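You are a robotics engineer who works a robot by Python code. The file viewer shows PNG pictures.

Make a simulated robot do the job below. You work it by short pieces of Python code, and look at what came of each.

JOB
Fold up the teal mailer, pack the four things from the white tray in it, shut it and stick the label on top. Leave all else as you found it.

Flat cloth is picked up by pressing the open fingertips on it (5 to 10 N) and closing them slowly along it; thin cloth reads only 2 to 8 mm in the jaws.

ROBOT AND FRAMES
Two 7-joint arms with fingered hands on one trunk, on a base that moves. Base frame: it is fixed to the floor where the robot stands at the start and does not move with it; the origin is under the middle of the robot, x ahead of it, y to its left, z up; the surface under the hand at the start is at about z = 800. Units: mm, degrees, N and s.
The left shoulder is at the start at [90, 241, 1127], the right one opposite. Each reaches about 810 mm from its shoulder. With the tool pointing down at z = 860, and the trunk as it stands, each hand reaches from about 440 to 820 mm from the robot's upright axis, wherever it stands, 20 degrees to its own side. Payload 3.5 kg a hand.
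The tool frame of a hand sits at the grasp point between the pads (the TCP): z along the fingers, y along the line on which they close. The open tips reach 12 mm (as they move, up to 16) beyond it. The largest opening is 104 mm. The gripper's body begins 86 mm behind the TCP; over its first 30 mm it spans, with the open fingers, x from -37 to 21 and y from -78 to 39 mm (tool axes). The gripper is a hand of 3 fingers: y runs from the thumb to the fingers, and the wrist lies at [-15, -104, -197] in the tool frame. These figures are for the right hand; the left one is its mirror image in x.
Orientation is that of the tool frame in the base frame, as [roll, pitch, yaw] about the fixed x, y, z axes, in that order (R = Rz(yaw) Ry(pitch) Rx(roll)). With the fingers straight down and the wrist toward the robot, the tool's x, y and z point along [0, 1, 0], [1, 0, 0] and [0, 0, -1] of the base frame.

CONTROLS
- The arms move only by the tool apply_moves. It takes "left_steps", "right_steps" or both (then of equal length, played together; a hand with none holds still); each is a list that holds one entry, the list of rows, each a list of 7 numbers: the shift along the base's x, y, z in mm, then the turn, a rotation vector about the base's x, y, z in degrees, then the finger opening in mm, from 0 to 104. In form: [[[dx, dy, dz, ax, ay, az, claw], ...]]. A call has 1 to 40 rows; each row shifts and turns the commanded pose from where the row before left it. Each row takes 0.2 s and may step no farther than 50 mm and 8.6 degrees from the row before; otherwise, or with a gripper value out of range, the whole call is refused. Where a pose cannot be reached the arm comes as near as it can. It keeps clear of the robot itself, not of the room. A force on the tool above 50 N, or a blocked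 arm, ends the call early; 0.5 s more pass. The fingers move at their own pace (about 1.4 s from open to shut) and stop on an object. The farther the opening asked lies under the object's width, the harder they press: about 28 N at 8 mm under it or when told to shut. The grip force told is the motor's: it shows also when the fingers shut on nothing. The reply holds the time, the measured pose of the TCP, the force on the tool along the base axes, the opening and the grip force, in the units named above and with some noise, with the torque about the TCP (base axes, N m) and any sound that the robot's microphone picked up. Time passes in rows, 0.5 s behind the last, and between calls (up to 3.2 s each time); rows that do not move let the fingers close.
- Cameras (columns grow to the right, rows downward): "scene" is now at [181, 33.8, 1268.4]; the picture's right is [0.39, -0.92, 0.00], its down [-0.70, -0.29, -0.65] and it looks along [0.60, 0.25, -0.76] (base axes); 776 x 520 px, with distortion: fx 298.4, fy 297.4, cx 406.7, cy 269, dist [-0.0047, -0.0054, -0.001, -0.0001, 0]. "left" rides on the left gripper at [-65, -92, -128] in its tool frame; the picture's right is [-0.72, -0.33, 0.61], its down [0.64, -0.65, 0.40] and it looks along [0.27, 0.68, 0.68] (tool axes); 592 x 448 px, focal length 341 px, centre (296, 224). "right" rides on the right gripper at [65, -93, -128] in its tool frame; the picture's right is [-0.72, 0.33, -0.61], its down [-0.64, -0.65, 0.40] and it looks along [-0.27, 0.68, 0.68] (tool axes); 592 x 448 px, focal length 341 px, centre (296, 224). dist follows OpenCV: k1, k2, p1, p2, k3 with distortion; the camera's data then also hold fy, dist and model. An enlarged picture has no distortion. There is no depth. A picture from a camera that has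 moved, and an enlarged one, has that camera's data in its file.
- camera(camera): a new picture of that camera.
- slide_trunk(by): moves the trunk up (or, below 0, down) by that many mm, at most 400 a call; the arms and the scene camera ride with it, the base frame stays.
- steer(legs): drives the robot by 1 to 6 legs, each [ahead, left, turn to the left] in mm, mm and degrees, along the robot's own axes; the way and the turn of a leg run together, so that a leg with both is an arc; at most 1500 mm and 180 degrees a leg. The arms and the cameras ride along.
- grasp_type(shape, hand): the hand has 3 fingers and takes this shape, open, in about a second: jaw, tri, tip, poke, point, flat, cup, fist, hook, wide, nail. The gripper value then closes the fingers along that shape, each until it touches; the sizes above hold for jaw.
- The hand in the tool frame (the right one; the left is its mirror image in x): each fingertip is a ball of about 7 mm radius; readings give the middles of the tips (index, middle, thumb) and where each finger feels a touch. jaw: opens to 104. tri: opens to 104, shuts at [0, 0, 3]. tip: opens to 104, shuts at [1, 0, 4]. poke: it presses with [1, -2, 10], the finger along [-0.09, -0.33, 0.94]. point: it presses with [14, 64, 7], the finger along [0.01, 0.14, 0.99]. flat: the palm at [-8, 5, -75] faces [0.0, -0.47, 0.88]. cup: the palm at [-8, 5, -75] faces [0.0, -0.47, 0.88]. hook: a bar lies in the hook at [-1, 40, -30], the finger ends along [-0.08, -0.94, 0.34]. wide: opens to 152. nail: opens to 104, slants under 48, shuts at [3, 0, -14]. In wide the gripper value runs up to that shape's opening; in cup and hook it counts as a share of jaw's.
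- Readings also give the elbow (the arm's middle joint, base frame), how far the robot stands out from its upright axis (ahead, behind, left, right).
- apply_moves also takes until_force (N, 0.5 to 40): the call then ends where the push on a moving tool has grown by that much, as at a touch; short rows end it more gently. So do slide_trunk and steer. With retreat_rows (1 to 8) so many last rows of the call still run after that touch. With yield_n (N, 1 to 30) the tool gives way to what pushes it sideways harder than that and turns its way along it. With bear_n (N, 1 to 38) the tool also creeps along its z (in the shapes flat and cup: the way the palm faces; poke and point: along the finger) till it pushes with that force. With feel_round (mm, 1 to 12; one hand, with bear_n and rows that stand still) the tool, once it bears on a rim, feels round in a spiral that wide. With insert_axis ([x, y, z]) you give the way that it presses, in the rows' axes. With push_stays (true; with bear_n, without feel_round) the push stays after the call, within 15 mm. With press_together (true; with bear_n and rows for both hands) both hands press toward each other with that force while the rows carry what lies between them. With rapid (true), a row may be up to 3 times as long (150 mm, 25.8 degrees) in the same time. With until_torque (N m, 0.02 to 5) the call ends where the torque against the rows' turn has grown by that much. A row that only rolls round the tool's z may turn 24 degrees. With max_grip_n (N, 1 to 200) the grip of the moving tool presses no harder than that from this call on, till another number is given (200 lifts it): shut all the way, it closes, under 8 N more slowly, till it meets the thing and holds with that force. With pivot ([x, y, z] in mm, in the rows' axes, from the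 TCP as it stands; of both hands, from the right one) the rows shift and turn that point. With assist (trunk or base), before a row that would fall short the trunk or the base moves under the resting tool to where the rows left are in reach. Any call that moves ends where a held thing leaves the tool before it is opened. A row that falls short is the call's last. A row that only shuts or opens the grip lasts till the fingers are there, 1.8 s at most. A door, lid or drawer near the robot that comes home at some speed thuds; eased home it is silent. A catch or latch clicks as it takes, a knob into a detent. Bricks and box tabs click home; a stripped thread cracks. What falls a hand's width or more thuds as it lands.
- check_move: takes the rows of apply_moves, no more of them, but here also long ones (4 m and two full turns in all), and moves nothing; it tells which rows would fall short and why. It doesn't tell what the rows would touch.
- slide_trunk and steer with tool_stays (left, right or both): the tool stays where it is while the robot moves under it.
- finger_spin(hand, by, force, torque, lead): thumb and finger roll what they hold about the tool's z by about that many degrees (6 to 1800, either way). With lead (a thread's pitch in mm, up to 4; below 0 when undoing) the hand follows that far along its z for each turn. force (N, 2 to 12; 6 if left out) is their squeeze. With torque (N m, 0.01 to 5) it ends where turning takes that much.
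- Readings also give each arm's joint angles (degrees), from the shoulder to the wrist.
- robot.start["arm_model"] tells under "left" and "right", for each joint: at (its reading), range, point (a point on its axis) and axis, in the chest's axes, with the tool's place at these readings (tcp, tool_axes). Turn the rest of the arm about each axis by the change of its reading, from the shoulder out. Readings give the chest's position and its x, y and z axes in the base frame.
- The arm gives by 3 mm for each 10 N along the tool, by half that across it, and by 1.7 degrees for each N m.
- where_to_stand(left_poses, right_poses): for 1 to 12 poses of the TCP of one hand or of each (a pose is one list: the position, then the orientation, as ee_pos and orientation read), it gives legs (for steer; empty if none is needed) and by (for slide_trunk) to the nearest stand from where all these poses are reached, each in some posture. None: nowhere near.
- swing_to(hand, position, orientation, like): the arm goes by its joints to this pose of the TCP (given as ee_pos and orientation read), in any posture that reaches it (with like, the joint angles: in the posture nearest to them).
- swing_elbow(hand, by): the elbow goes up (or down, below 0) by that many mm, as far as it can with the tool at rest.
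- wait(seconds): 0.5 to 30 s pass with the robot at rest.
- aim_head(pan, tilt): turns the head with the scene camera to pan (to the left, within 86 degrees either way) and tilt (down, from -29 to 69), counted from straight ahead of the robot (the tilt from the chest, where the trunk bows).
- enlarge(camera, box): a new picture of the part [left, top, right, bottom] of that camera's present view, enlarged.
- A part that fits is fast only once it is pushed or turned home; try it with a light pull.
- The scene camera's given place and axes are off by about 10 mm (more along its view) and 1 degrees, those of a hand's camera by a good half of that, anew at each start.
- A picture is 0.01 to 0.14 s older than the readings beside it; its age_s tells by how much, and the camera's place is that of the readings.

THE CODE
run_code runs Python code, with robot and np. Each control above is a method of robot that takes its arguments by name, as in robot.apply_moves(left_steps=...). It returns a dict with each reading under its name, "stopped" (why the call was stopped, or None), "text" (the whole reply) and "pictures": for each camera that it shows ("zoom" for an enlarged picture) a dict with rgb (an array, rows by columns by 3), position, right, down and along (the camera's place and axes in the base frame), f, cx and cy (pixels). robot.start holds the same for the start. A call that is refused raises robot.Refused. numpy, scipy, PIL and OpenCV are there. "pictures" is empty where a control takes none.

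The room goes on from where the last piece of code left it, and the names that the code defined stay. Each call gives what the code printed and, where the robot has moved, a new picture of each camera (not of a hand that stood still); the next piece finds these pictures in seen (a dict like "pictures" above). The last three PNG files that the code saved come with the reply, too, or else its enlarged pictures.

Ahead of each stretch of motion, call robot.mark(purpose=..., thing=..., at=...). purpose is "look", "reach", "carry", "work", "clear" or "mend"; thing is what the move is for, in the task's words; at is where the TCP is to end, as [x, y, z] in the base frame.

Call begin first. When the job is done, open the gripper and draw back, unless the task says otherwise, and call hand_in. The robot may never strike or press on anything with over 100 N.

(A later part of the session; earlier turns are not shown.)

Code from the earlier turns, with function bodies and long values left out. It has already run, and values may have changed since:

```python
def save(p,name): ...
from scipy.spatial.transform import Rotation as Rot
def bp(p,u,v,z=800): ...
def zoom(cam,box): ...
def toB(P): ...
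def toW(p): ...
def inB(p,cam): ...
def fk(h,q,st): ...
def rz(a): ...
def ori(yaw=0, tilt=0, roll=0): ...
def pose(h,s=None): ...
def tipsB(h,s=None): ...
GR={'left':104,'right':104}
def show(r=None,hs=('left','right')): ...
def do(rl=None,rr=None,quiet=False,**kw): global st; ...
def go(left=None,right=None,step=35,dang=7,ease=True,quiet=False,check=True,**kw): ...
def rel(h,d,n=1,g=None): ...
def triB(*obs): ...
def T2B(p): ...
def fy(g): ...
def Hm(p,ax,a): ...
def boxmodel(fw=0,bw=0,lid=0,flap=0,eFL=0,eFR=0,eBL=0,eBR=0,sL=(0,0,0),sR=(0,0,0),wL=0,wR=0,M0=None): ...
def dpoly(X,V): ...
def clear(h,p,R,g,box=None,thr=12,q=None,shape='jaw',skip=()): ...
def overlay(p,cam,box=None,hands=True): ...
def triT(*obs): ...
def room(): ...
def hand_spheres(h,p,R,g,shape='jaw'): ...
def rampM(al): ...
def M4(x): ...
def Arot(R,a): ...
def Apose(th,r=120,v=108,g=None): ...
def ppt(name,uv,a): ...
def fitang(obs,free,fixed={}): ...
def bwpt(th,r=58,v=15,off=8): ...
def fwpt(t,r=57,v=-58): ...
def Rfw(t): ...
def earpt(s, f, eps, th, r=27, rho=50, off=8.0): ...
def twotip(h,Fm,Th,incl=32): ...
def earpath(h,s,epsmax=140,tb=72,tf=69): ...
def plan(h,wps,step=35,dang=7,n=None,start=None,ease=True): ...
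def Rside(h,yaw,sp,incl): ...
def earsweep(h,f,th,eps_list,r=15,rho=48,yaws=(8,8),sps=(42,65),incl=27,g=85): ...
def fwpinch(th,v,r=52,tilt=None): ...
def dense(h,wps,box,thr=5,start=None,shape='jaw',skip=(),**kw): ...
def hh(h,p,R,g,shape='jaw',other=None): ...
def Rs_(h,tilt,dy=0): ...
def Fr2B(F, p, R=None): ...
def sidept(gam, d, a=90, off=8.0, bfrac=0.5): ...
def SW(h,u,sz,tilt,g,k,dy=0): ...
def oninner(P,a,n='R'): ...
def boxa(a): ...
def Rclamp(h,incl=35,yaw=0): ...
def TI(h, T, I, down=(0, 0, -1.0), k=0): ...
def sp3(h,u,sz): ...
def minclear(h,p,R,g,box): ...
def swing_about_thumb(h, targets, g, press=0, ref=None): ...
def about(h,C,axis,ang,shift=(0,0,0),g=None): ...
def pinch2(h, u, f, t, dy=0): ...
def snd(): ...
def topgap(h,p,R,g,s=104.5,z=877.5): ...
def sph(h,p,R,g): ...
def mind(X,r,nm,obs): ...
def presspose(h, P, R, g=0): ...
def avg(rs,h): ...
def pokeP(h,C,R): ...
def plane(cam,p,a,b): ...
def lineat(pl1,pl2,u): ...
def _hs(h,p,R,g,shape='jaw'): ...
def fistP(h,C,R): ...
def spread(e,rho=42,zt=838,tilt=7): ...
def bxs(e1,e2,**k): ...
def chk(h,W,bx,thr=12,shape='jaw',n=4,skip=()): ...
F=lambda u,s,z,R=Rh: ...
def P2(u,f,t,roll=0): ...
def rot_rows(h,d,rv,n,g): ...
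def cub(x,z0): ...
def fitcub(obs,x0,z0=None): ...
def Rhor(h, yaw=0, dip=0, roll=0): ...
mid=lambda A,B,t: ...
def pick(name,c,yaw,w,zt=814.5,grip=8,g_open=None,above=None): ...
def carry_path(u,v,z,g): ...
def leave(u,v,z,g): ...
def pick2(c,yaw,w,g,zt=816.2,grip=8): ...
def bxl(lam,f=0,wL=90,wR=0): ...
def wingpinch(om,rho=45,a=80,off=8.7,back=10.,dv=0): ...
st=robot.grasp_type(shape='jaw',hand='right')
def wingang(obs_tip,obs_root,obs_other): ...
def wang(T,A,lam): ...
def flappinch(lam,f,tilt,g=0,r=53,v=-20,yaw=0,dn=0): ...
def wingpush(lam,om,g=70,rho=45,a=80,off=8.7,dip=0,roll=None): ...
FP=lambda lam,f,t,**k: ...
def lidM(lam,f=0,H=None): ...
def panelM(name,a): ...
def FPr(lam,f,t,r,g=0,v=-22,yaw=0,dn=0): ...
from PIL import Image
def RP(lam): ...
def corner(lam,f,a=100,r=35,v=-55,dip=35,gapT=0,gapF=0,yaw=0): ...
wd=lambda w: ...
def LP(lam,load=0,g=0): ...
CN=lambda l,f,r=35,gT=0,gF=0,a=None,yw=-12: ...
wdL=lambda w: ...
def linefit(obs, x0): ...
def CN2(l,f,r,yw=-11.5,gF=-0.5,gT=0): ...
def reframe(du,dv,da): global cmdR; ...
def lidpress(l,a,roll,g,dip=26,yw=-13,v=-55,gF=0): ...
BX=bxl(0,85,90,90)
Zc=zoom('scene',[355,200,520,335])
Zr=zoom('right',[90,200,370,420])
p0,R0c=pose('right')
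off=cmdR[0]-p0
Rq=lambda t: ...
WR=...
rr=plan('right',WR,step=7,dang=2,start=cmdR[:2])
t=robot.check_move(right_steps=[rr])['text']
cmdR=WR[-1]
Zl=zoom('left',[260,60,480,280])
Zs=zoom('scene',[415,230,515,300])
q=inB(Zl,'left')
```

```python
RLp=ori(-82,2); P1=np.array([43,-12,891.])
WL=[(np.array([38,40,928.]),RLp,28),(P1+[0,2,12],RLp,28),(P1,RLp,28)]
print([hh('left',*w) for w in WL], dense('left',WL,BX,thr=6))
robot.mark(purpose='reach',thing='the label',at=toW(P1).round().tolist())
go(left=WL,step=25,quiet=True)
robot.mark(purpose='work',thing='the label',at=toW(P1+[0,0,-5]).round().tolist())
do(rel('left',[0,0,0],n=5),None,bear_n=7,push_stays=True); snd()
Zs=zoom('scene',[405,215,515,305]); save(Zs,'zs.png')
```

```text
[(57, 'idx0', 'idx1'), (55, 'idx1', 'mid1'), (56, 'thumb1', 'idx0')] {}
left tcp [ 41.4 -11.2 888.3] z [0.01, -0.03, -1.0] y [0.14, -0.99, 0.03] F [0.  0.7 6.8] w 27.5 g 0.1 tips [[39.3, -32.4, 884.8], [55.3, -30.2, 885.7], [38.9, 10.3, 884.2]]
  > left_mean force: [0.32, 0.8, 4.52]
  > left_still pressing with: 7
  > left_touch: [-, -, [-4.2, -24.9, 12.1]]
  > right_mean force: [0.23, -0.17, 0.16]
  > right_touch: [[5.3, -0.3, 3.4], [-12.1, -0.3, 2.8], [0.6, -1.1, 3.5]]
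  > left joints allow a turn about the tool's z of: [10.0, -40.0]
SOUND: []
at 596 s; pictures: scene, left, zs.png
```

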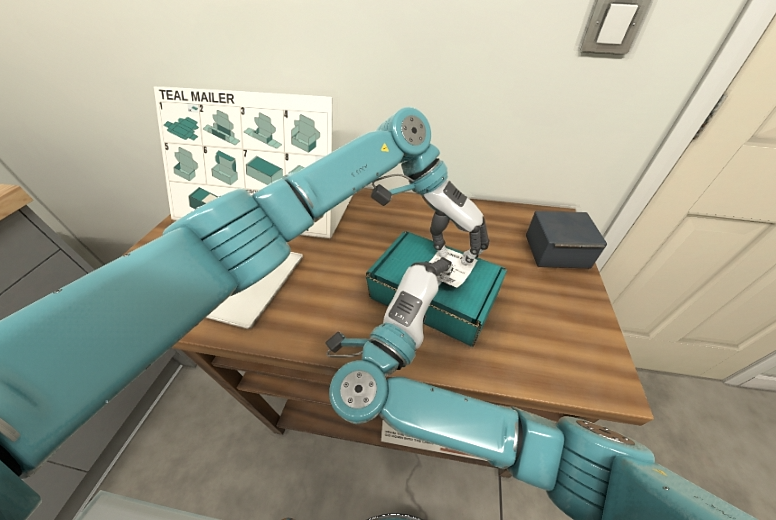

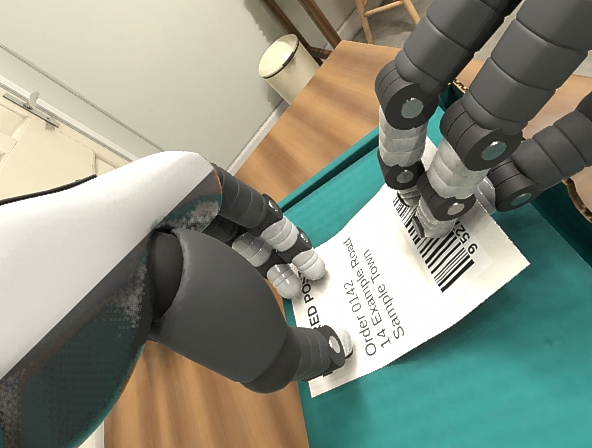

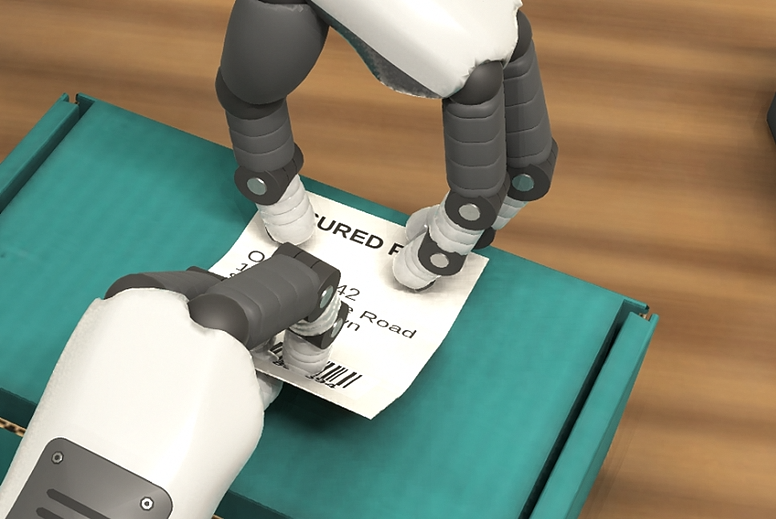

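```python
p0,R0c=pose('right')
WR=[(p0+[-1,0,6],R0c,14),(p0+[-22,0,9],R0c,18),(p0+[-50,-6,16],R0c,22),(np.array([-85,-90,945.]),ori(12,56),34),(np.array([-20,-215,965.]),ori(32,45),45)]
print([wd(w)[0] for w in WR], dense('right',WR,BX,thr=12))
rr=plan('right',WR[:2],step=8,ease=False,start=cmdR[:2]); g_=GR['right']; GR['right']=18
rr+=plan('right',WR[2:],step=32,start=WR[1][:2]); GR['right']=g_
t=robot.check_move(right_steps=[rr])['text']; print(len(rr),[round(r[6]) for r in rr],t[:160])
```

```text
[441, 436, 425, 289, 182] {'front:thu': (7, [-35.0, -13.0, 906.0]), 'lid:thu': (7, [-35.0, -13.0, 906.0]), 'flap:thu': (7, [-35.0, -13.0, 906.0])}
14 [11, 15, 17, 18, 21, 24, 27, 32, 35, 38, 40, 42, 44, 45] right hand would fall short: row 8, 9, 10, 11, 12, 13, 14 (row 8: the arm would meet the robot's body; short by 34.0 mm and 6.0 degrees; the last pose is in rea
at 596 s; pictures: scene
```

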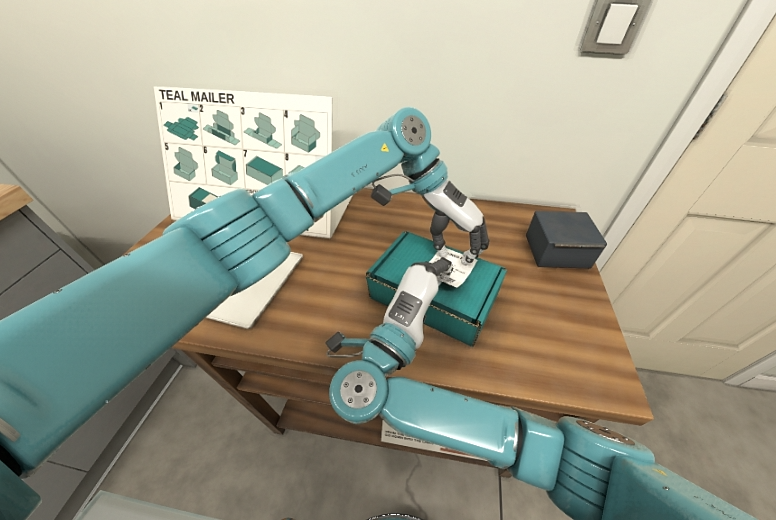

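```python
WR=[(p0+[-1,0,6],R0c,14),(p0+[-22,0,9],R0c,18),(p0+[-38,-8,20],R0c,22),(np.array([-42,-85,945.]),ori(8,56),34),(np.array([80,-190,950.]),ori(22,54),45)]
print([wd(w)[0] for w in WR], dense('right',WR,BX,thr=12), [hh('right',*w) for w in WR])
rr=plan('right',WR[:2],step=7,ease=False,start=cmdR[:2]); g_=GR['right']; GR['right']=18
rr+=plan('right',WR[2:],step=30,start=WR[1][:2]); GR['right']=g_
t=robot.check_move(right_steps=[rr])['text']; print(len(rr),[round(r[6]) for r in rr],t[:160]); assert 'would fall short' not in t
robot.mark(purpose='clear',thing='the label',at=toW(WR[-1][0]).round().tolist())
do(None,rr); snd(); show(st,('left',))
Zs=zoom('scene',[405,215,515,305]); save(Zs,'zs.png'); Zl=robot.camera(camera='left')['pictures']['left']; save(Zl,'zl.png')
```

```text
[441, 436, 422, 313, 283] {'front:thu': (7, [-35.0, -13.0, 906.0]), 'lid:thu': (7, [-35.0, -13.0, 906.0]), 'flap:thu': (7, [-35.0, -13.0, 906.0])} [(52, 'mid1', 'idx2'), (69, 'idx0', 'thumb2'), (82, 'idx0', 'thumb3'), (58, 'idx0', 'idx3'), (120, 'idx0', 'mid2')]
16 [10, 15, 16, 17, 18, 21, 25, 28, 32, 35, 37, 39, 41, 42, 44, 45] every row is in reach
right fingertips at the last pose, as now bent (base frame): [[551.0, 29.0, 951.0], [549.0, 13.0, 952.0], [542.0, 25.0, 942.0]]
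right tcp [  80.1 -190.5  949.6] z [0.75, 0.3, -0.59] y [0.55, 0.22, 0.81] F [ 0.6 -0.7  0.4] w 45.5 g 0.1 tips [[96.5, -177.9, 970.6], [102.5, -193.7, 970.7], [64.4, -196.8, 922.1]]
  > left_still pressing with: 7
  > left_touch: [-, -, [-3.0, -25.8, 12.3]]
  > right_touch: [-, -, [0.4, -24.5, 3.3]]
  > right joints allow a turn about the tool's z of: [120.0, -50.0]
SOUND: []
left tcp [ 43.6 -12.3 888.7] z [0.01, -0.03, -1.0] y [0.14, -0.99, 0.03] F [-0.7 -1.9  6.8] w 27.4 g 0.0 tips [[41.5, -33.5, 885.2], [57.4, -31.4, 886.2], [41.0, 9.1, 884.5]]
  > left_still pressing with: 7
  > left_touch: [-, -, [-3.0, -25.8, 12.3]]
  > right_touch: [-, -, [0.4, -24.5, 3.3]]
  > right joints allow a turn about the tool's z of: [120.0, -50.0]
at 601 s; pictures: scene, right, zs.png, zl.png
```

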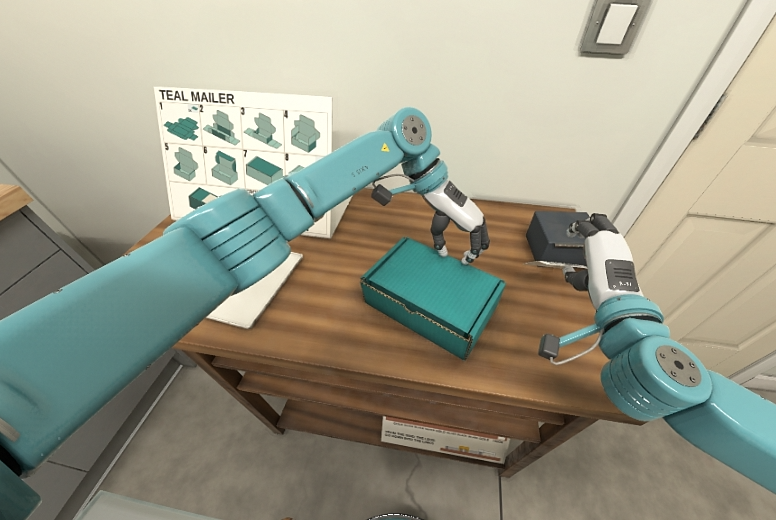

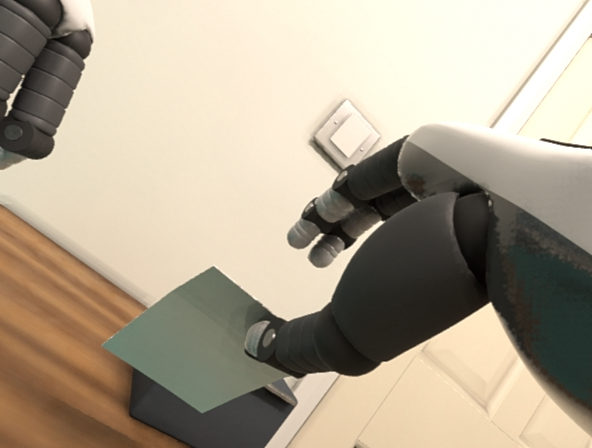

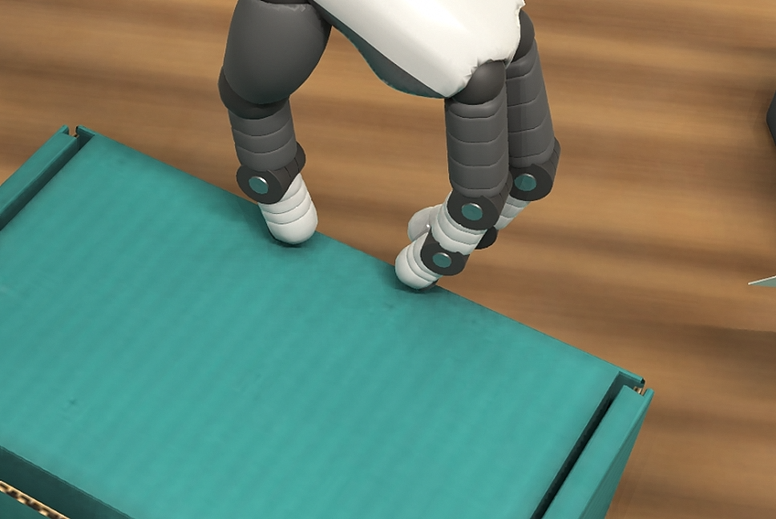

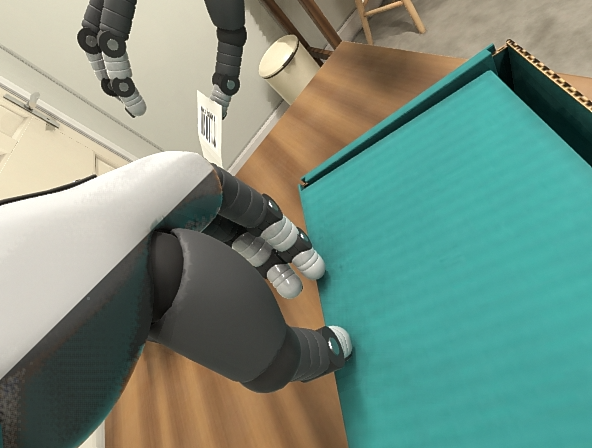

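```python
Zc=zoom('scene',[350,225,520,365]); save(Zc,'zc.png'); Zr=zoom('right',[80,230,340,430]); save(Zr,'zr.png'); Zs=zoom('scene',[515,235,605,300]); save(Zs,'zs.png'); Zl2=zoom('left',[150,50,290,190])
```

```text
at 601 s; pictures: zc.png, zr.png, zs.png
```

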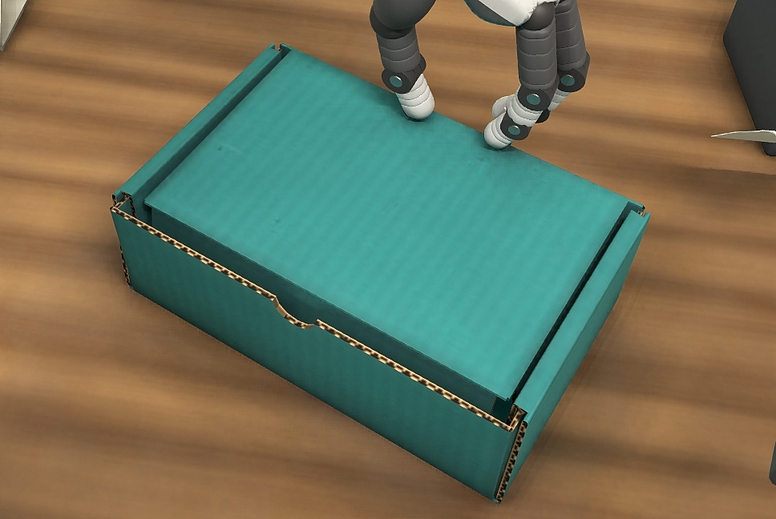

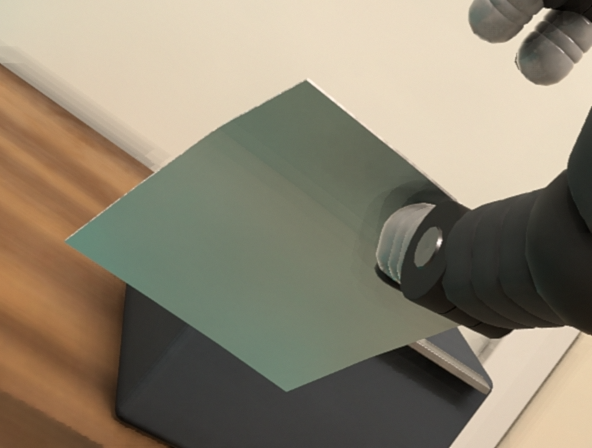

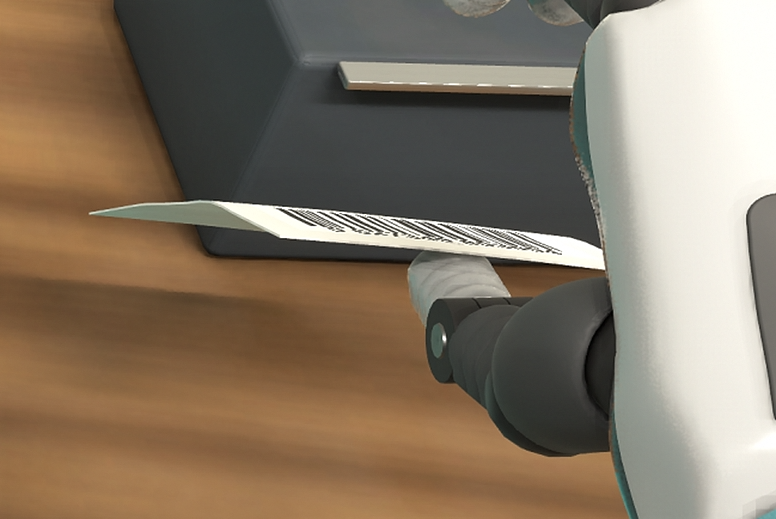

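```python
obs=[('front',(-140,105.6),('scene',Zc,112,208)),('front',(-140,-105.6),('scene',Zc,513,429)),('front',(-140,-105.6),('left',Zl,509,41)),
('front',(-68,105.6),('scene',Zc,130,286)),('front',(-68,-105.6),('scene',Zc,498,502)),
('lid',(269,98),('scene',Zc,145,203)),('lid',(269,-98),('scene',Zc,509,399)),('lid',(269,-98),('left',Zl,490,71)),
('back',(140,-105.6),('scene',Zc,643,207)),('back',(140,-105.6),('left',Zl,301,188)),('back',(140,105.6),('scene',Zc,281,45))]
fa=fitang(obs,dict(du=-20,dv=0,yaw=0,fw=85,lid=92,dz=2,bw=89),{})
pR,RR=pose('right'); yw=np.degrees(np.arctan2(RR[1,2],RR[0,2])); th=tipsB('right')[2]
for nm,t_ in (('farL',triB(('right',Zr,66,240),('scene',Zs,89,213))),('kink',triB(('right',Zr,219,128),('scene',Zs,212,202))),('nearL',triB(('right',Zr,308,80),('scene',Zs,280,237)))):
    print(nm,t_,'level from thumb',(rz(-yw)@(t_[0]-th)).round(1))
print(yw,(rz(-yw)@(th-pR)).round(1),st['right_fingertips'])
```

```text
{'du': -24.5, 'dv': -0.2, 'yaw': -4.1, 'fw': 85.6, 'lid': 94.1, 'dz': 2.2, 'bw': 87.7} res [0.3 0.8 0.3 2.4 2.  1.1 1.3 1.1 0.6 0.7 1.3]
farL (array([ 122.6, -126.3,  858.2]), [0.3, 0.3]) level from thumb [ 80.   44.2 -63.9]
kink (array([  76.1, -148.7,  913.8]), [0.4, 0.4]) level from thumb [28.5 40.4 -8.3]
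nearL (array([  47.3, -161.7,  935.4]), [0.7, 0.7]) level from thumb [-3.  38.8 13.2]
21.516462744870083 [-16.9   0.  -27.5] [[5.7, 28.7, 3.8], [-11.2, 28.6, 3.6], [0.0, -32.2, 2.4]]
at 601 s; pictures: none, as the robot has not moved
```

```python
cmdR=WR[-1]; reframe(-24.5,0,-4.1); BX=bxl(-2,83,90,90)
SH=toB(fk('right',np.array(st['right_joint angles']),st)[2])[1]; print(SH)
hx=np.array([1,-0.04,-0.047]); hx/=np.linalg.norm(hx); ax=np.cross([1,0,0],hx); Cc=Rot.from_rotvec(ax/np.linalg.norm(ax)*np.arcsin(np.linalg.norm(ax))).as_matrix()
gL=12; Kt=np.array([0,8.3,28.0])      # first fold line of the label from the thumb's middle, tool axes
def labpose(K,s,g=gL,yaw=0,ds=2):
    R=ori(yaw,90-(s-ds))@Cc.T; return (np.array(K,float)-R@(np.array([0,-fy(g)-0.6,2.7])+Kt),R,g)
Ff=np.array([60.5,-13,877.6])
Kp=lambda phi,c:Ff+c*np.array([-np.cos(np.radians(phi)),0,np.sin(np.radians(phi))])
hov=labpose(Kp(47,76)+[0,0,11],34); fin=labpose(Kp(-2,76),56)
print(hov[0],fin[0],clear('right',*fin,BX,thr=12))
RLp=ori(-80,1)
for u in (20,24): print(u,hh('left',np.array([u,-12,887.]),RLp,28,other=fin))
pR,RR=pose('right'); pL,RL_=pose('left'); print(pR,pL)
WR=[(np.array([60,-130,966.]),mid(RR,hov[1],0.35),30),(hov[0]+[8,-14,9],hov[1],gL),hov]
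WL=[(pL+[0,3,22],RL_,28),(np.array([48,60,930.]),RLp,28),(np.array([42,105,940.]),RLp,28)]
rr=plan('right',WR,step=25,dang=5,start=cmdR[:2]); n=len(rr); rl=plan('left',WL,n=n-4); rl+=[[0,0,0,0,0,0,28.]]*(n-len(rl))
print(n,robot.check_move(left_steps=[rl],right_steps=[rr])['text'][:200])
rr2=plan('right',WR+[labpose(Kp(47,76),34),labpose(Kp(20,75),48),fin,(fin[0]+[-32,0,2],fin[1],gL)],step=25,dang=6,ease=False); print(robot.check_move(right_steps=[rr2])['text'][:200])
```

```text
frame [-52.4  11.3 -24.4]
[-286.2 -409.3 1127.9]
[-14.4 -11.8 965.2] [-28.9 -11.8 903.1] {}
20 (13, 'idx3', 'mid2')
24 (17, 'idx3', 'mid2')
[ 118.  -182.6  949.6] [ 68.8  -7.4 888.7]
11 every row is in reach
left fingertips at the last pose, as now bent (base frame): [[636.0, 288.0, 932.0], [652.0, 280.0, 932.0], [661.0, 324.0, 932.0]]
right fingertips at the last pose, as now bent (
every row is in reach
right fingertips at the last pose, as now bent (base frame): [[524.0, 256.0, 919.0], [514.0, 243.0, 919.0], [482.0, 283.0, 884.0]]
at 601 s; pictures: scene
```

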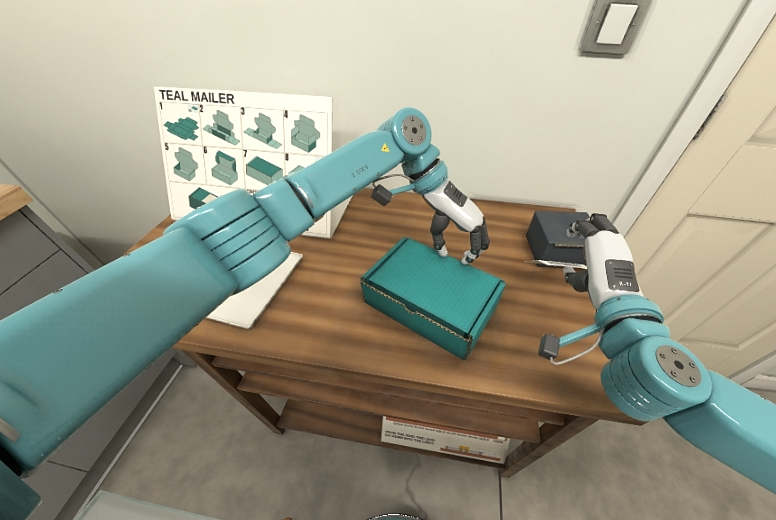

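```python
WR=[(np.array([70,-140,974.]),mid(RR,hov[1],0.3),30),(hov[0]+[8,-14,9],hov[1],gL),hov]
rr=plan('right',WR,step=22,dang=5,start=cmdR[:2]); n=len(rr); rl=plan('left',WL,n=n-5); rl+=[[0,0,0,0,0,0,28.]]*(n-len(rl))
t=robot.check_move(left_steps=[rl],right_steps=[rr])['text']; print(n,t[:60]); assert 'would fall short' not in t
robot.mark(purpose='mend',thing='the label',at=toW(hov[0]).round().tolist())
do(rl,rr); snd(); cmdR=hov
Zl=zoom('left',[260,50,490,280]); save(Zl,'zl.png'); Zr=zoom('right',[80,200,370,430]); save(Zr,'zr.png'); Zs=zoom('scene',[420,235,515,305]); save(Zs,'zs.png')
```

```text
13 every row is in reach
left fingertips at the last pose, as n
left tcp [ 41.3 106.1 937.1] z [0.0, -0.02, -1.0] y [0.18, -0.98, 0.02] F [ 0.2  0.5 -0.1] w 27.8 g 0.1 tips [[40.0, 84.9, 933.3], [55.9, 87.6, 934.2], [37.9, 127.5, 933.3]]
right tcp [-14.5 -13.9 965.1] z [0.85, -0.05, -0.52] y [0.52, -0.04, 0.85] F [-1.   0.2  0.2] w 28.9 g 6.1 tips [[-1.9, -8.3, 979.9], [-0.9, -25.3, 980.7], [-22.7, -13.6, 948.7]]
  > right_touch: [-, -, [1.0, -10.4, 1.3]]
  > left joints allow a turn about the tool's z of: [10.0, -50.0]
  > right joints allow a turn about the tool's z of: [20.0, -70.0]
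SOUND: []
at 605 s; pictures: scene, right, left, zl.png, zr.png, zs.png
```

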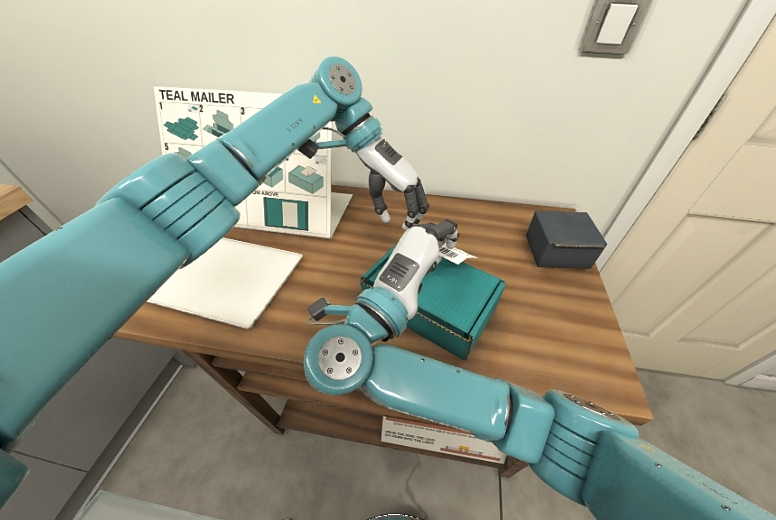

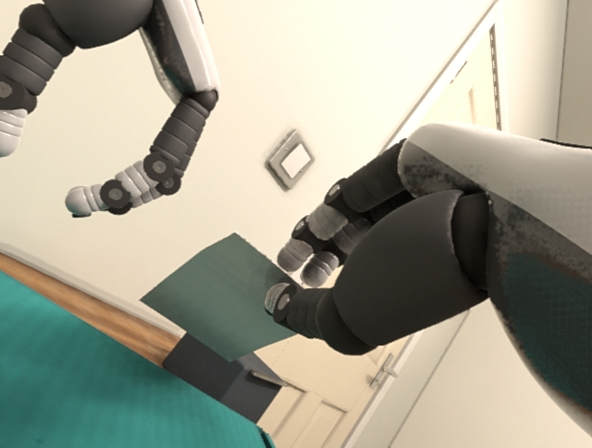

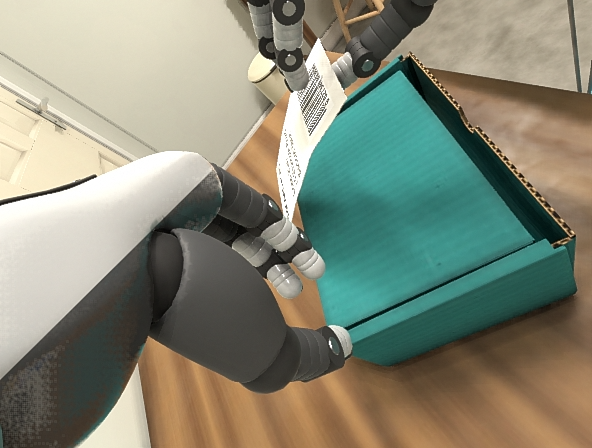

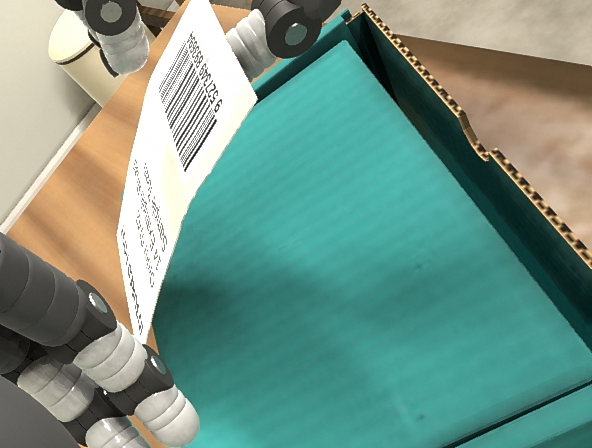

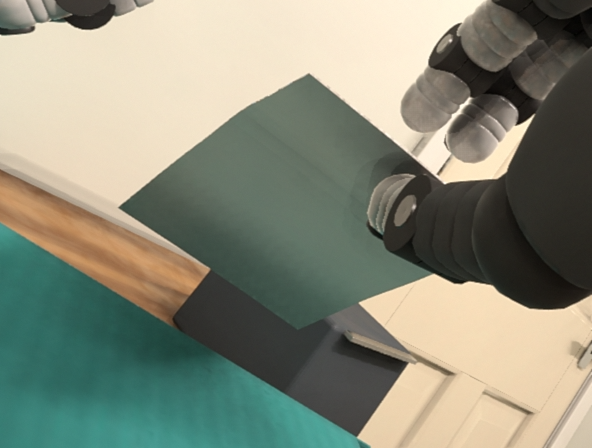

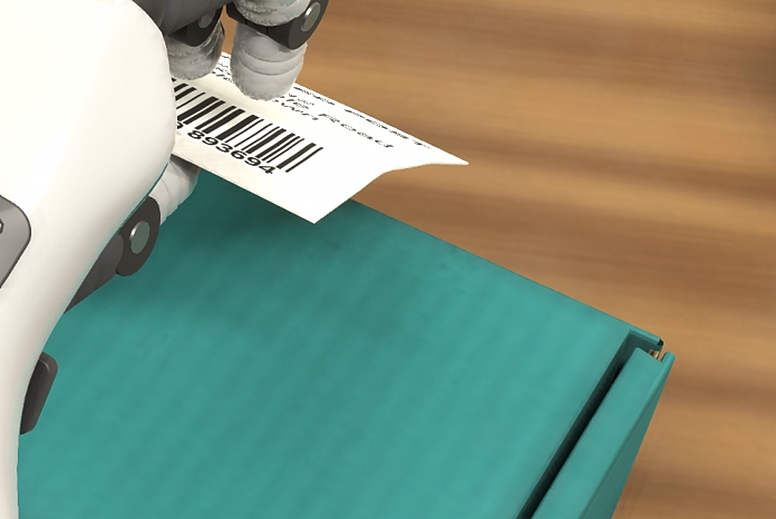

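```python
st=robot.wait(seconds=0.5); show(st,('right',)); print(st['right_fingertips'])
Zl=zoom('left',[260,30,490,260]); save(Zl,'zl.png'); Zr=zoom('right',[80,200,370,430]); save(Zr,'zr.png'); Zs=zoom('scene',[420,235,515,305]); save(Zs,'zs.png')
```

```text
right tcp [-13.9 -13.4 964.7] z [0.85, -0.05, -0.52] y [0.52, -0.04, 0.85] F [ 0.1 -0.6  0. ] w 12.6 g 0.1 tips [[-5.8, -8.1, 972.0], [-5.3, -25.3, 972.8], [-17.3, -12.3, 953.6]]
  > left_mean force: [0.3, -0.13, -0.37]
  > right_mean force: [0.11, 0.01, -0.38]
  > right_touch: [-, -, [1.7, -4.2, 1.7]]
[[5.8, 10.2, 2.8], [-11.3, 11.8, 3.6], [0.8, -11.3, 2.8]]
at 607 s; pictures: scene, right, zl.png, zr.png, zs.png
```

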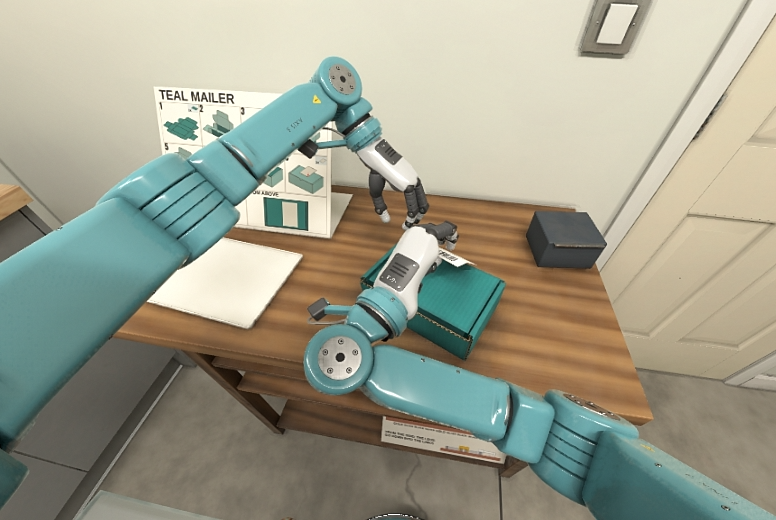

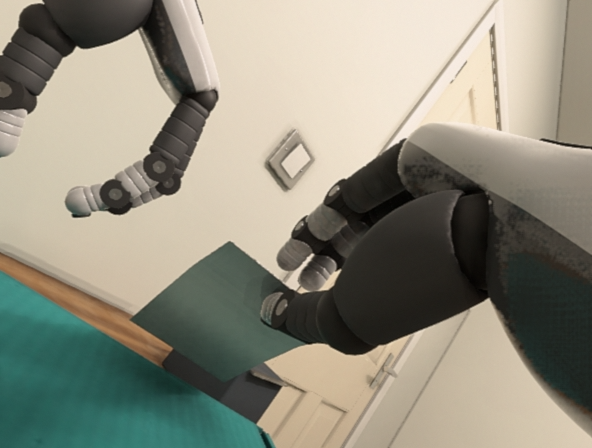

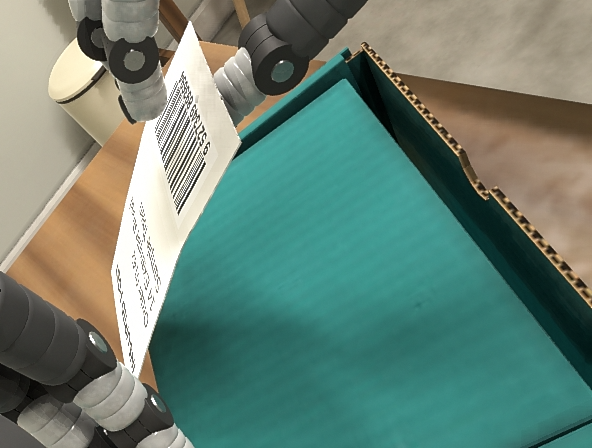

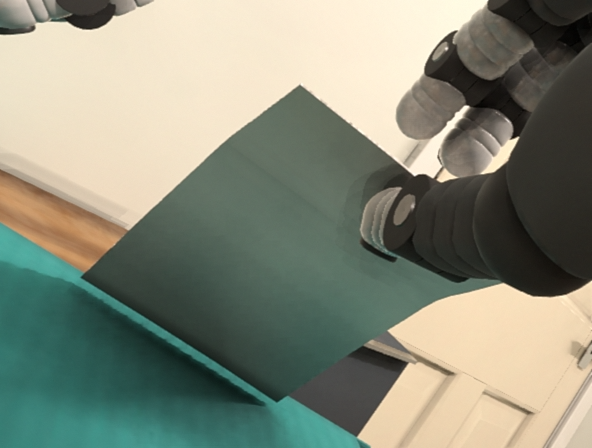

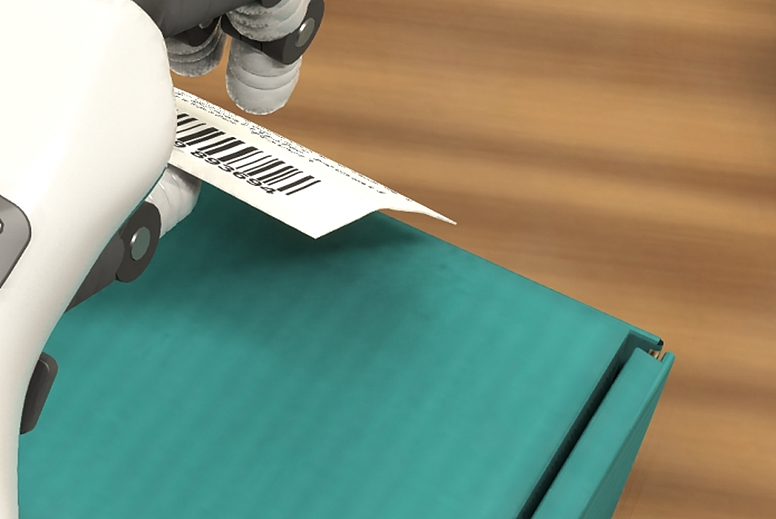

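```python
pR,RR=pose('right')
pts={'farL':triB(('left',Zl,134,381),('right',Zr,81,276)),'farR':triB(('left',Zl,111,271),('right',Zr,279,402),('scene',Zs,457,224)),
'nearL':triB(('left',Zl,241,142),('right',Zr,300,86)),'nearR':triB(('left',Zl,191,21),('scene',Zs,316,238)),
'kinkL':triB(('left',Zl,187,240),('right',Zr,217,148)),'kinkR':triB(('right',Zr,440,298),('scene',Zs,384,209))}
for k,v in pts.items(): print(k,v,'tool',(RR.T@(v[0]-pR)).round(1))
print('hinge R end',triB(('scene',Zs,661,342),('right',Zr,362,441)) ,'lid front R',triB(('left',Zl,345,79),('scene',Zc,509,399)))
q=inB(Zs,'scene'); print('back edge',[bp(q,x,y,878).round(1) for x,y in ((440,242),(625,328))])
q=inB(Zc,'scene'); print('back edge',[bp(q,x,y,878).round(1) for x,y in ((292,48),(628,201))],'front',[bp(q,x,y,872).round(1) for x,y in ((145,203),(509,399))])
```

```text
farL (array([ 72. ,  13.5, 883.2]), [10.9, 10.9]) tool [ 31.4 -25.6 114.4]
farR (array([ 67.6, -57.1, 884.9]), [9.8, 10.6, 5.9]) tool [-39.4 -23.6 113.1]
nearL (array([-19.9,  25.4, 961. ]), [1.3, 1.3]) tool [38.3 -7.8 -5. ]
nearR (array([-24.7, -49. , 961.8]), [0.9, 0.9]) tool [-36.2  -6.8  -6. ]
kinkL (array([ 11.2,  22.6, 939.8]), [4.3, 4.3]) tool [37.2 -9.5 32.7]
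kinkR (array([  8.7, -51.1, 940.2]), [1.2, 1.2]) tool [-36.5  -7.6  33.8]
hinge R end (array([  74.2, -104.5,  873.3]), [1.6, 1.6]) lid front R (array([-59. , -97.1, 870.7]), [0.0, 0.0])
back edge [array([ 68.2, -48.4, 878. ]), array([ 67.1, -97.2, 878. ])]
back edge [array([ 69.5,  96.1, 878. ]), array([ 67.3, -98.2, 878. ])] front [array([-59.9,  96. , 872. ]), array([-59.8, -97.2, 872. ])]
at 607 s; pictures: none, as the robot has not moved
```

```python
ims=[]
for i in range(6):
    r=robot.camera(camera='right'); p=r['pictures']['right']; print(r.get('time_s'),p.get('age_s'))
    ims.append(np.asarray(p['rgb']).astype('uint8')[210:420,90:350])
Image.fromarray(np.vstack([np.hstack(ims[:3]),np.hstack(ims[3:])])).save('series.png')
```

```text
None 0.037
None 0.037
None 0.037
None 0.037
None 0.037
None 0.037
at 607 s; pictures: series.png
```

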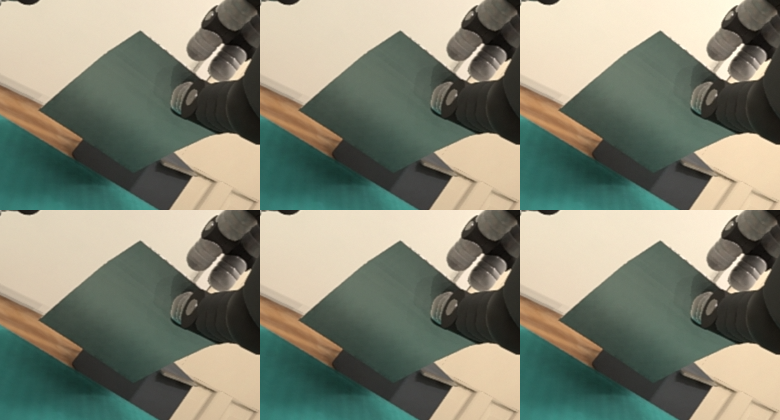

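```python
Zl=zoom('left',[260,30,490,260]); save(Zl,'zl.png'); Zr=zoom('right',[80,200,370,430]); save(Zr,'zr.png'); Zs=zoom('scene',[420,235,515,305]); save(Zs,'zs.png')
```

```text
at 607 s; pictures: zl.png, zr.png, zs.png
```

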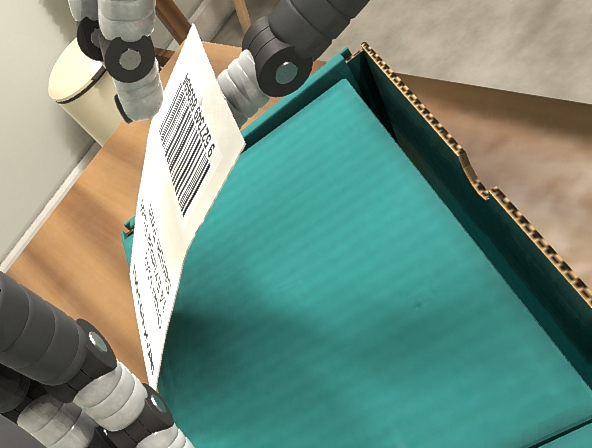

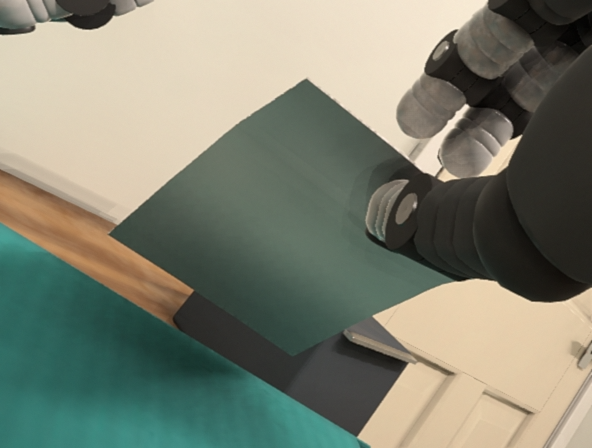

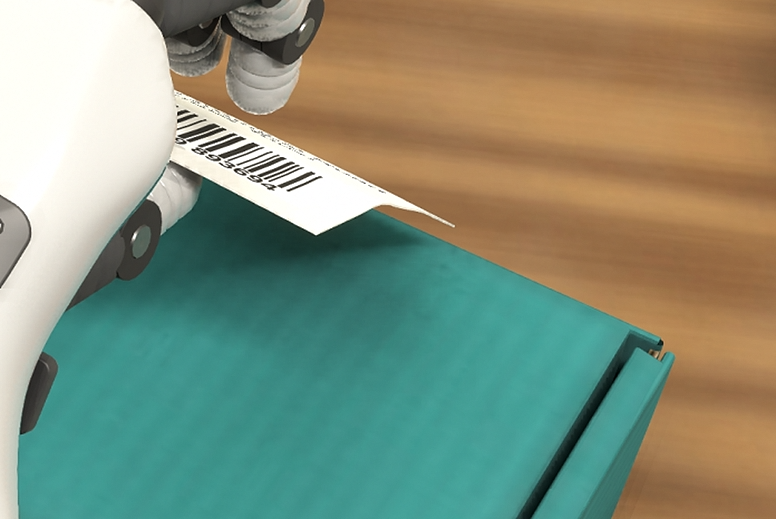

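```python
pts={'farL':triB(('left',Zl,156,392),('right',Zr,108,235)),'farR':triB(('left',Zl,131,272),('right',Zr,293,355),('scene',Zs,455,226)),
'nearL':triB(('left',Zl,245,147),('right',Zr,307,79)),'nearR':triB(('left',Zl,193,24),('scene',Zs,316,234)),
'kinkL':triB(('left',Zl,191,240),('right',Zr,229,130)),'kinkR':triB(('right',Zr,447,283),('scene',Zs,385,204))}
for k,v in pts.items(): print(k,v,'tool',(RR.T@(v[0]-pR)).round(1))
print([p.get('age_s') for p in (Zl,Zr,Zs)])
for i in range(3):
    st=robot.wait(seconds=0.5); print(st['time_s'],st['right_grip_width'],st['right_grip_force'],st['right_fingertips'],st.get('right_touch'))
```

```text
farL (array([ 62.5,  22.6, 893.1]), [1.9, 1.9]) tool [ 39.9 -22.5 100.8]
farR (array([ 62.1, -52.3, 891.2]), [0.6, 0.8, 0.2]) tool [-34.9 -21.3 104.9]
nearL (array([-20.4,  26.3, 961.7]), [0.4, 0.4]) tool [39.2 -7.5 -5.9]
nearR (array([-24.2, -48.3, 961.3]), [0.2, 0.2]) tool [-35.5  -6.9  -5.4]
kinkL (array([  9.2,  24.9, 943.5]), [2.1, 2.1]) tool [39.5 -7.5 28.9]
kinkR (array([  7.8, -50.7, 943.9]), [0.1, 0.1]) tool [-36.1  -4.9  31.1]
[0.053, 0.037, 0.027]
607.3 11.8 0.0 [[6.3, 12.8, 3.6], [-10.4, 12.7, 4.1], [-0.9, -13.2, 3.3]] [None, None, [-0.3, -6.3, 3.3]]
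607.8 11.8 0.1 [[6.3, 12.8, 3.6], [-10.4, 12.7, 4.1], [-0.9, -13.2, 3.3]] [None, None, [0.2, -6.3, 2.8]]
608.3 13.3 0.1 [[6.3, 12.8, 3.6], [-10.4, 12.7, 4.1], [-0.1, -14.7, 2.8]] [None, None, [-0.3, -6.7, 1.7]]
at 608 s; pictures: scene
```

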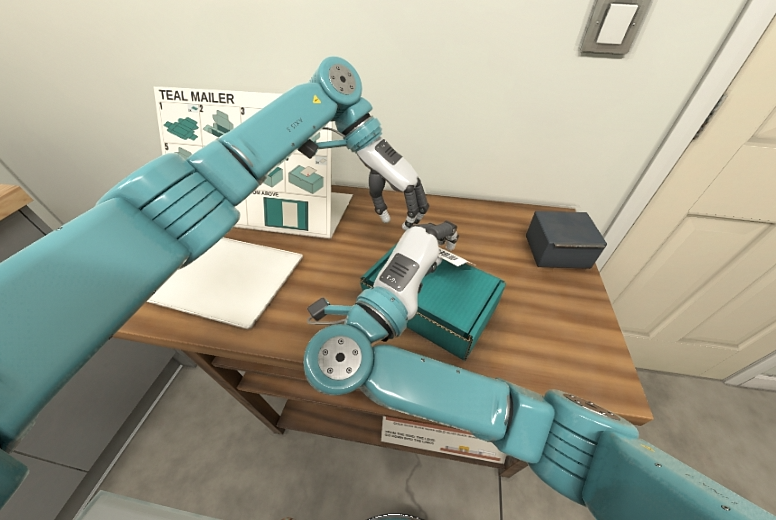

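```python
robot.mark(purpose='mend',thing='the label',at=toW(pR).round().tolist())
do(None,[[0,0,0,0,0,0,0.]]*3,max_grip_n=6); st=robot.wait(seconds=1.0); show(st,('right',)); print(st['right_fingertips'])
Zl=zoom('left',[260,30,490,260]); save(Zl,'zl.png'); Zr=zoom('right',[80,200,370,430]); save(Zr,'zr.png'); Zs=zoom('scene',[420,235,515,305]); save(Zs,'zs.png')
```

```text
right tcp [-13.9 -13.4 964.7] z [0.85, -0.05, -0.52] y [0.52, -0.04, 0.85] F [-0.6 -0.1  0.3] w 2.2 g 6.0 tips [[-9.2, -7.4, 966.2], [-10.0, -24.8, 966.6], [-16.8, -13.2, 956.3]]
  > left_mean force: [-0.15, 0.16, -0.02]
  > right_mean force: [0.05, 0.03, -0.11]
  > right_touch: [[6.1, -1.7, 2.1], [-11.0, -2.5, 2.4], [1.5, -2.4, 2.5]]
  > right joints allow a turn about the tool's z of: [20.0, -70.0]
right tcp [-13.9 -13.4 964.7] z [0.85, -0.05, -0.52] y [0.52, -0.04, 0.85] F [-0.1 -0.6  0.5] w 1.3 g 6.0 tips [[-9.6, -8.4, 965.9], [-10.0, -24.8, 966.6], [-16.8, -13.2, 956.3]]
  > left_mean force: [-0.07, -0.12, 0.04]
  > right_mean force: [-0.03, -0.05, 0.05]
  > right_touch: [[5.1, -1.6, 3.3], [-11.7, -1.8, 2.3], [-0.2, -3.5, 3.0]]
[[5.2, 3.1, 2.8], [-11.1, 4.1, 2.8], [-0.1, -8.7, 1.9]]
at 611 s; pictures: scene, right, zl.png, zr.png, zs.png
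```

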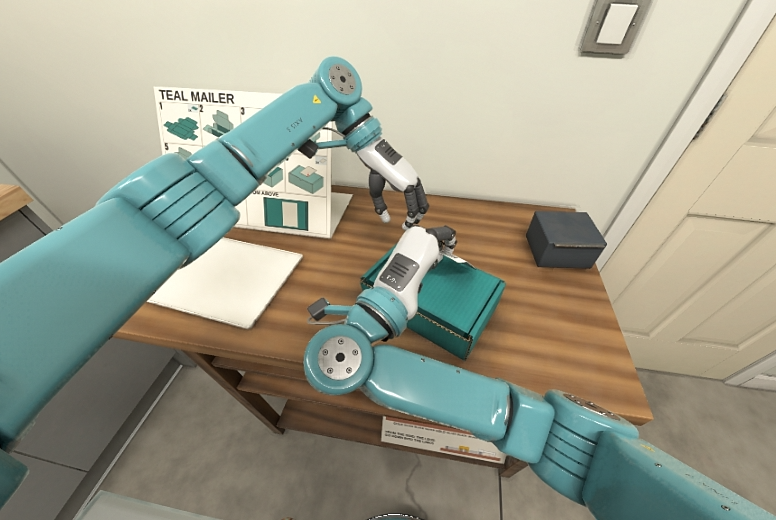

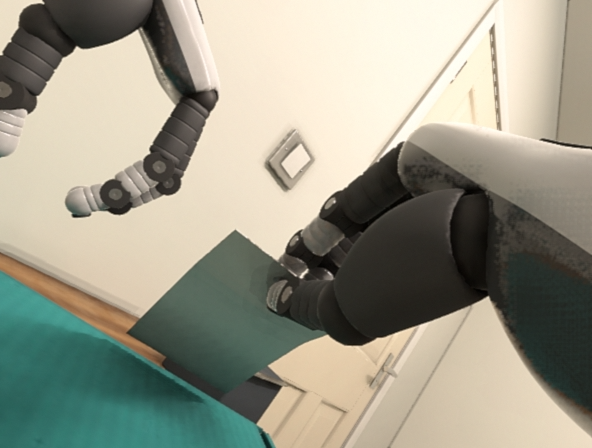

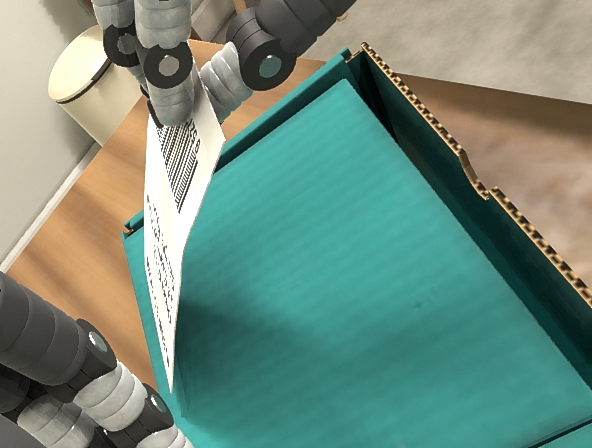

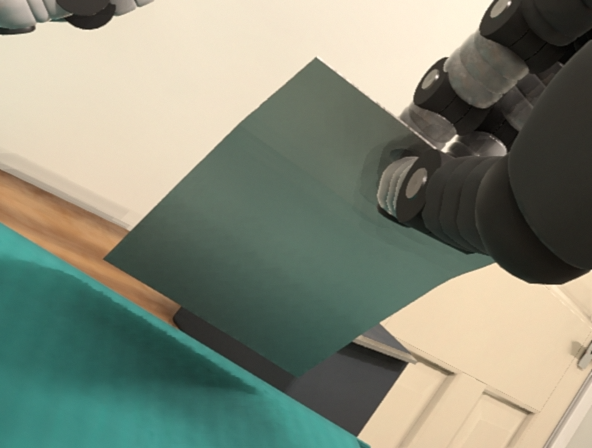

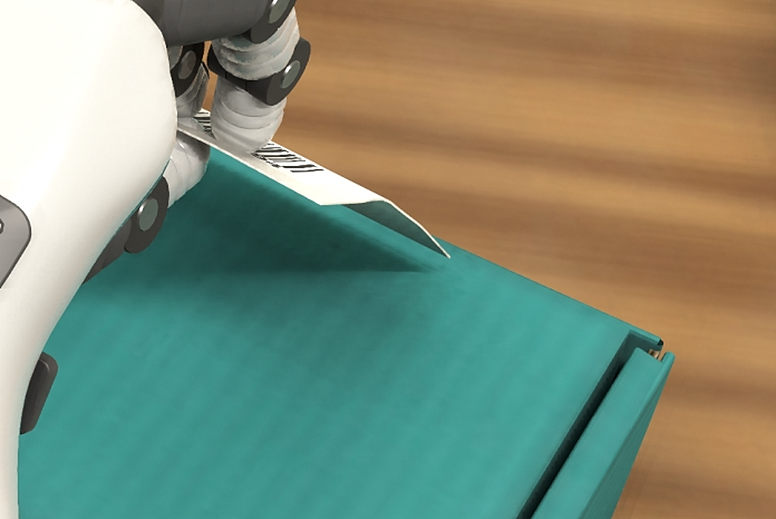

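```python
pR,RR=pose('right')
pts={'farL':triB(('left',Zl,172,391),('right',Zr,104,258)),'farR':triB(('left',Zl,145,268),('right',Zr,297,377),('scene',Zs,450,257)),
'nearL':triB(('left',Zl,224,140),('right',Zr,317,58)),
'kinkL':triB(('left',Zl,183,251),('right',Zr,236,126)),'kinkR':triB(('right',Zr,452,279),('scene',Zs,384,201))}
for k,v in pts.items(): print(k,v,'tool',(RR.T@(v[0]-pR)).round(1))
print('nearR',bp(inB(Zs,'scene'),320,205,pts['nearL'][0][2]))
```

```text
farL (array([ 59.2,  20.1, 887.2]), [0.9, 0.9]) tool [ 37.2 -29.1 101.2]
farR (array([ 56.5, -54.8, 887.1]), [0.2, 0.2, 0.2]) tool [-37.7 -27.7 102.5]
nearL (array([-17.3,  26.6, 967.3]), [0.0, 0.0]) tool [39.7 -1.2 -6.2]
kinkL (array([ 13.1,  24.5, 943.8]), [0.4, 0.4]) tool [39.3 -5.2 32.1]
kinkR (array([  6.8, -50.7, 945.7]), [0.1, 0.1]) tool [-36.1  -3.9  29.3]
nearR [-22.6 -47.3 967.3]
at 611 s; pictures: none, as the robot has not moved
```

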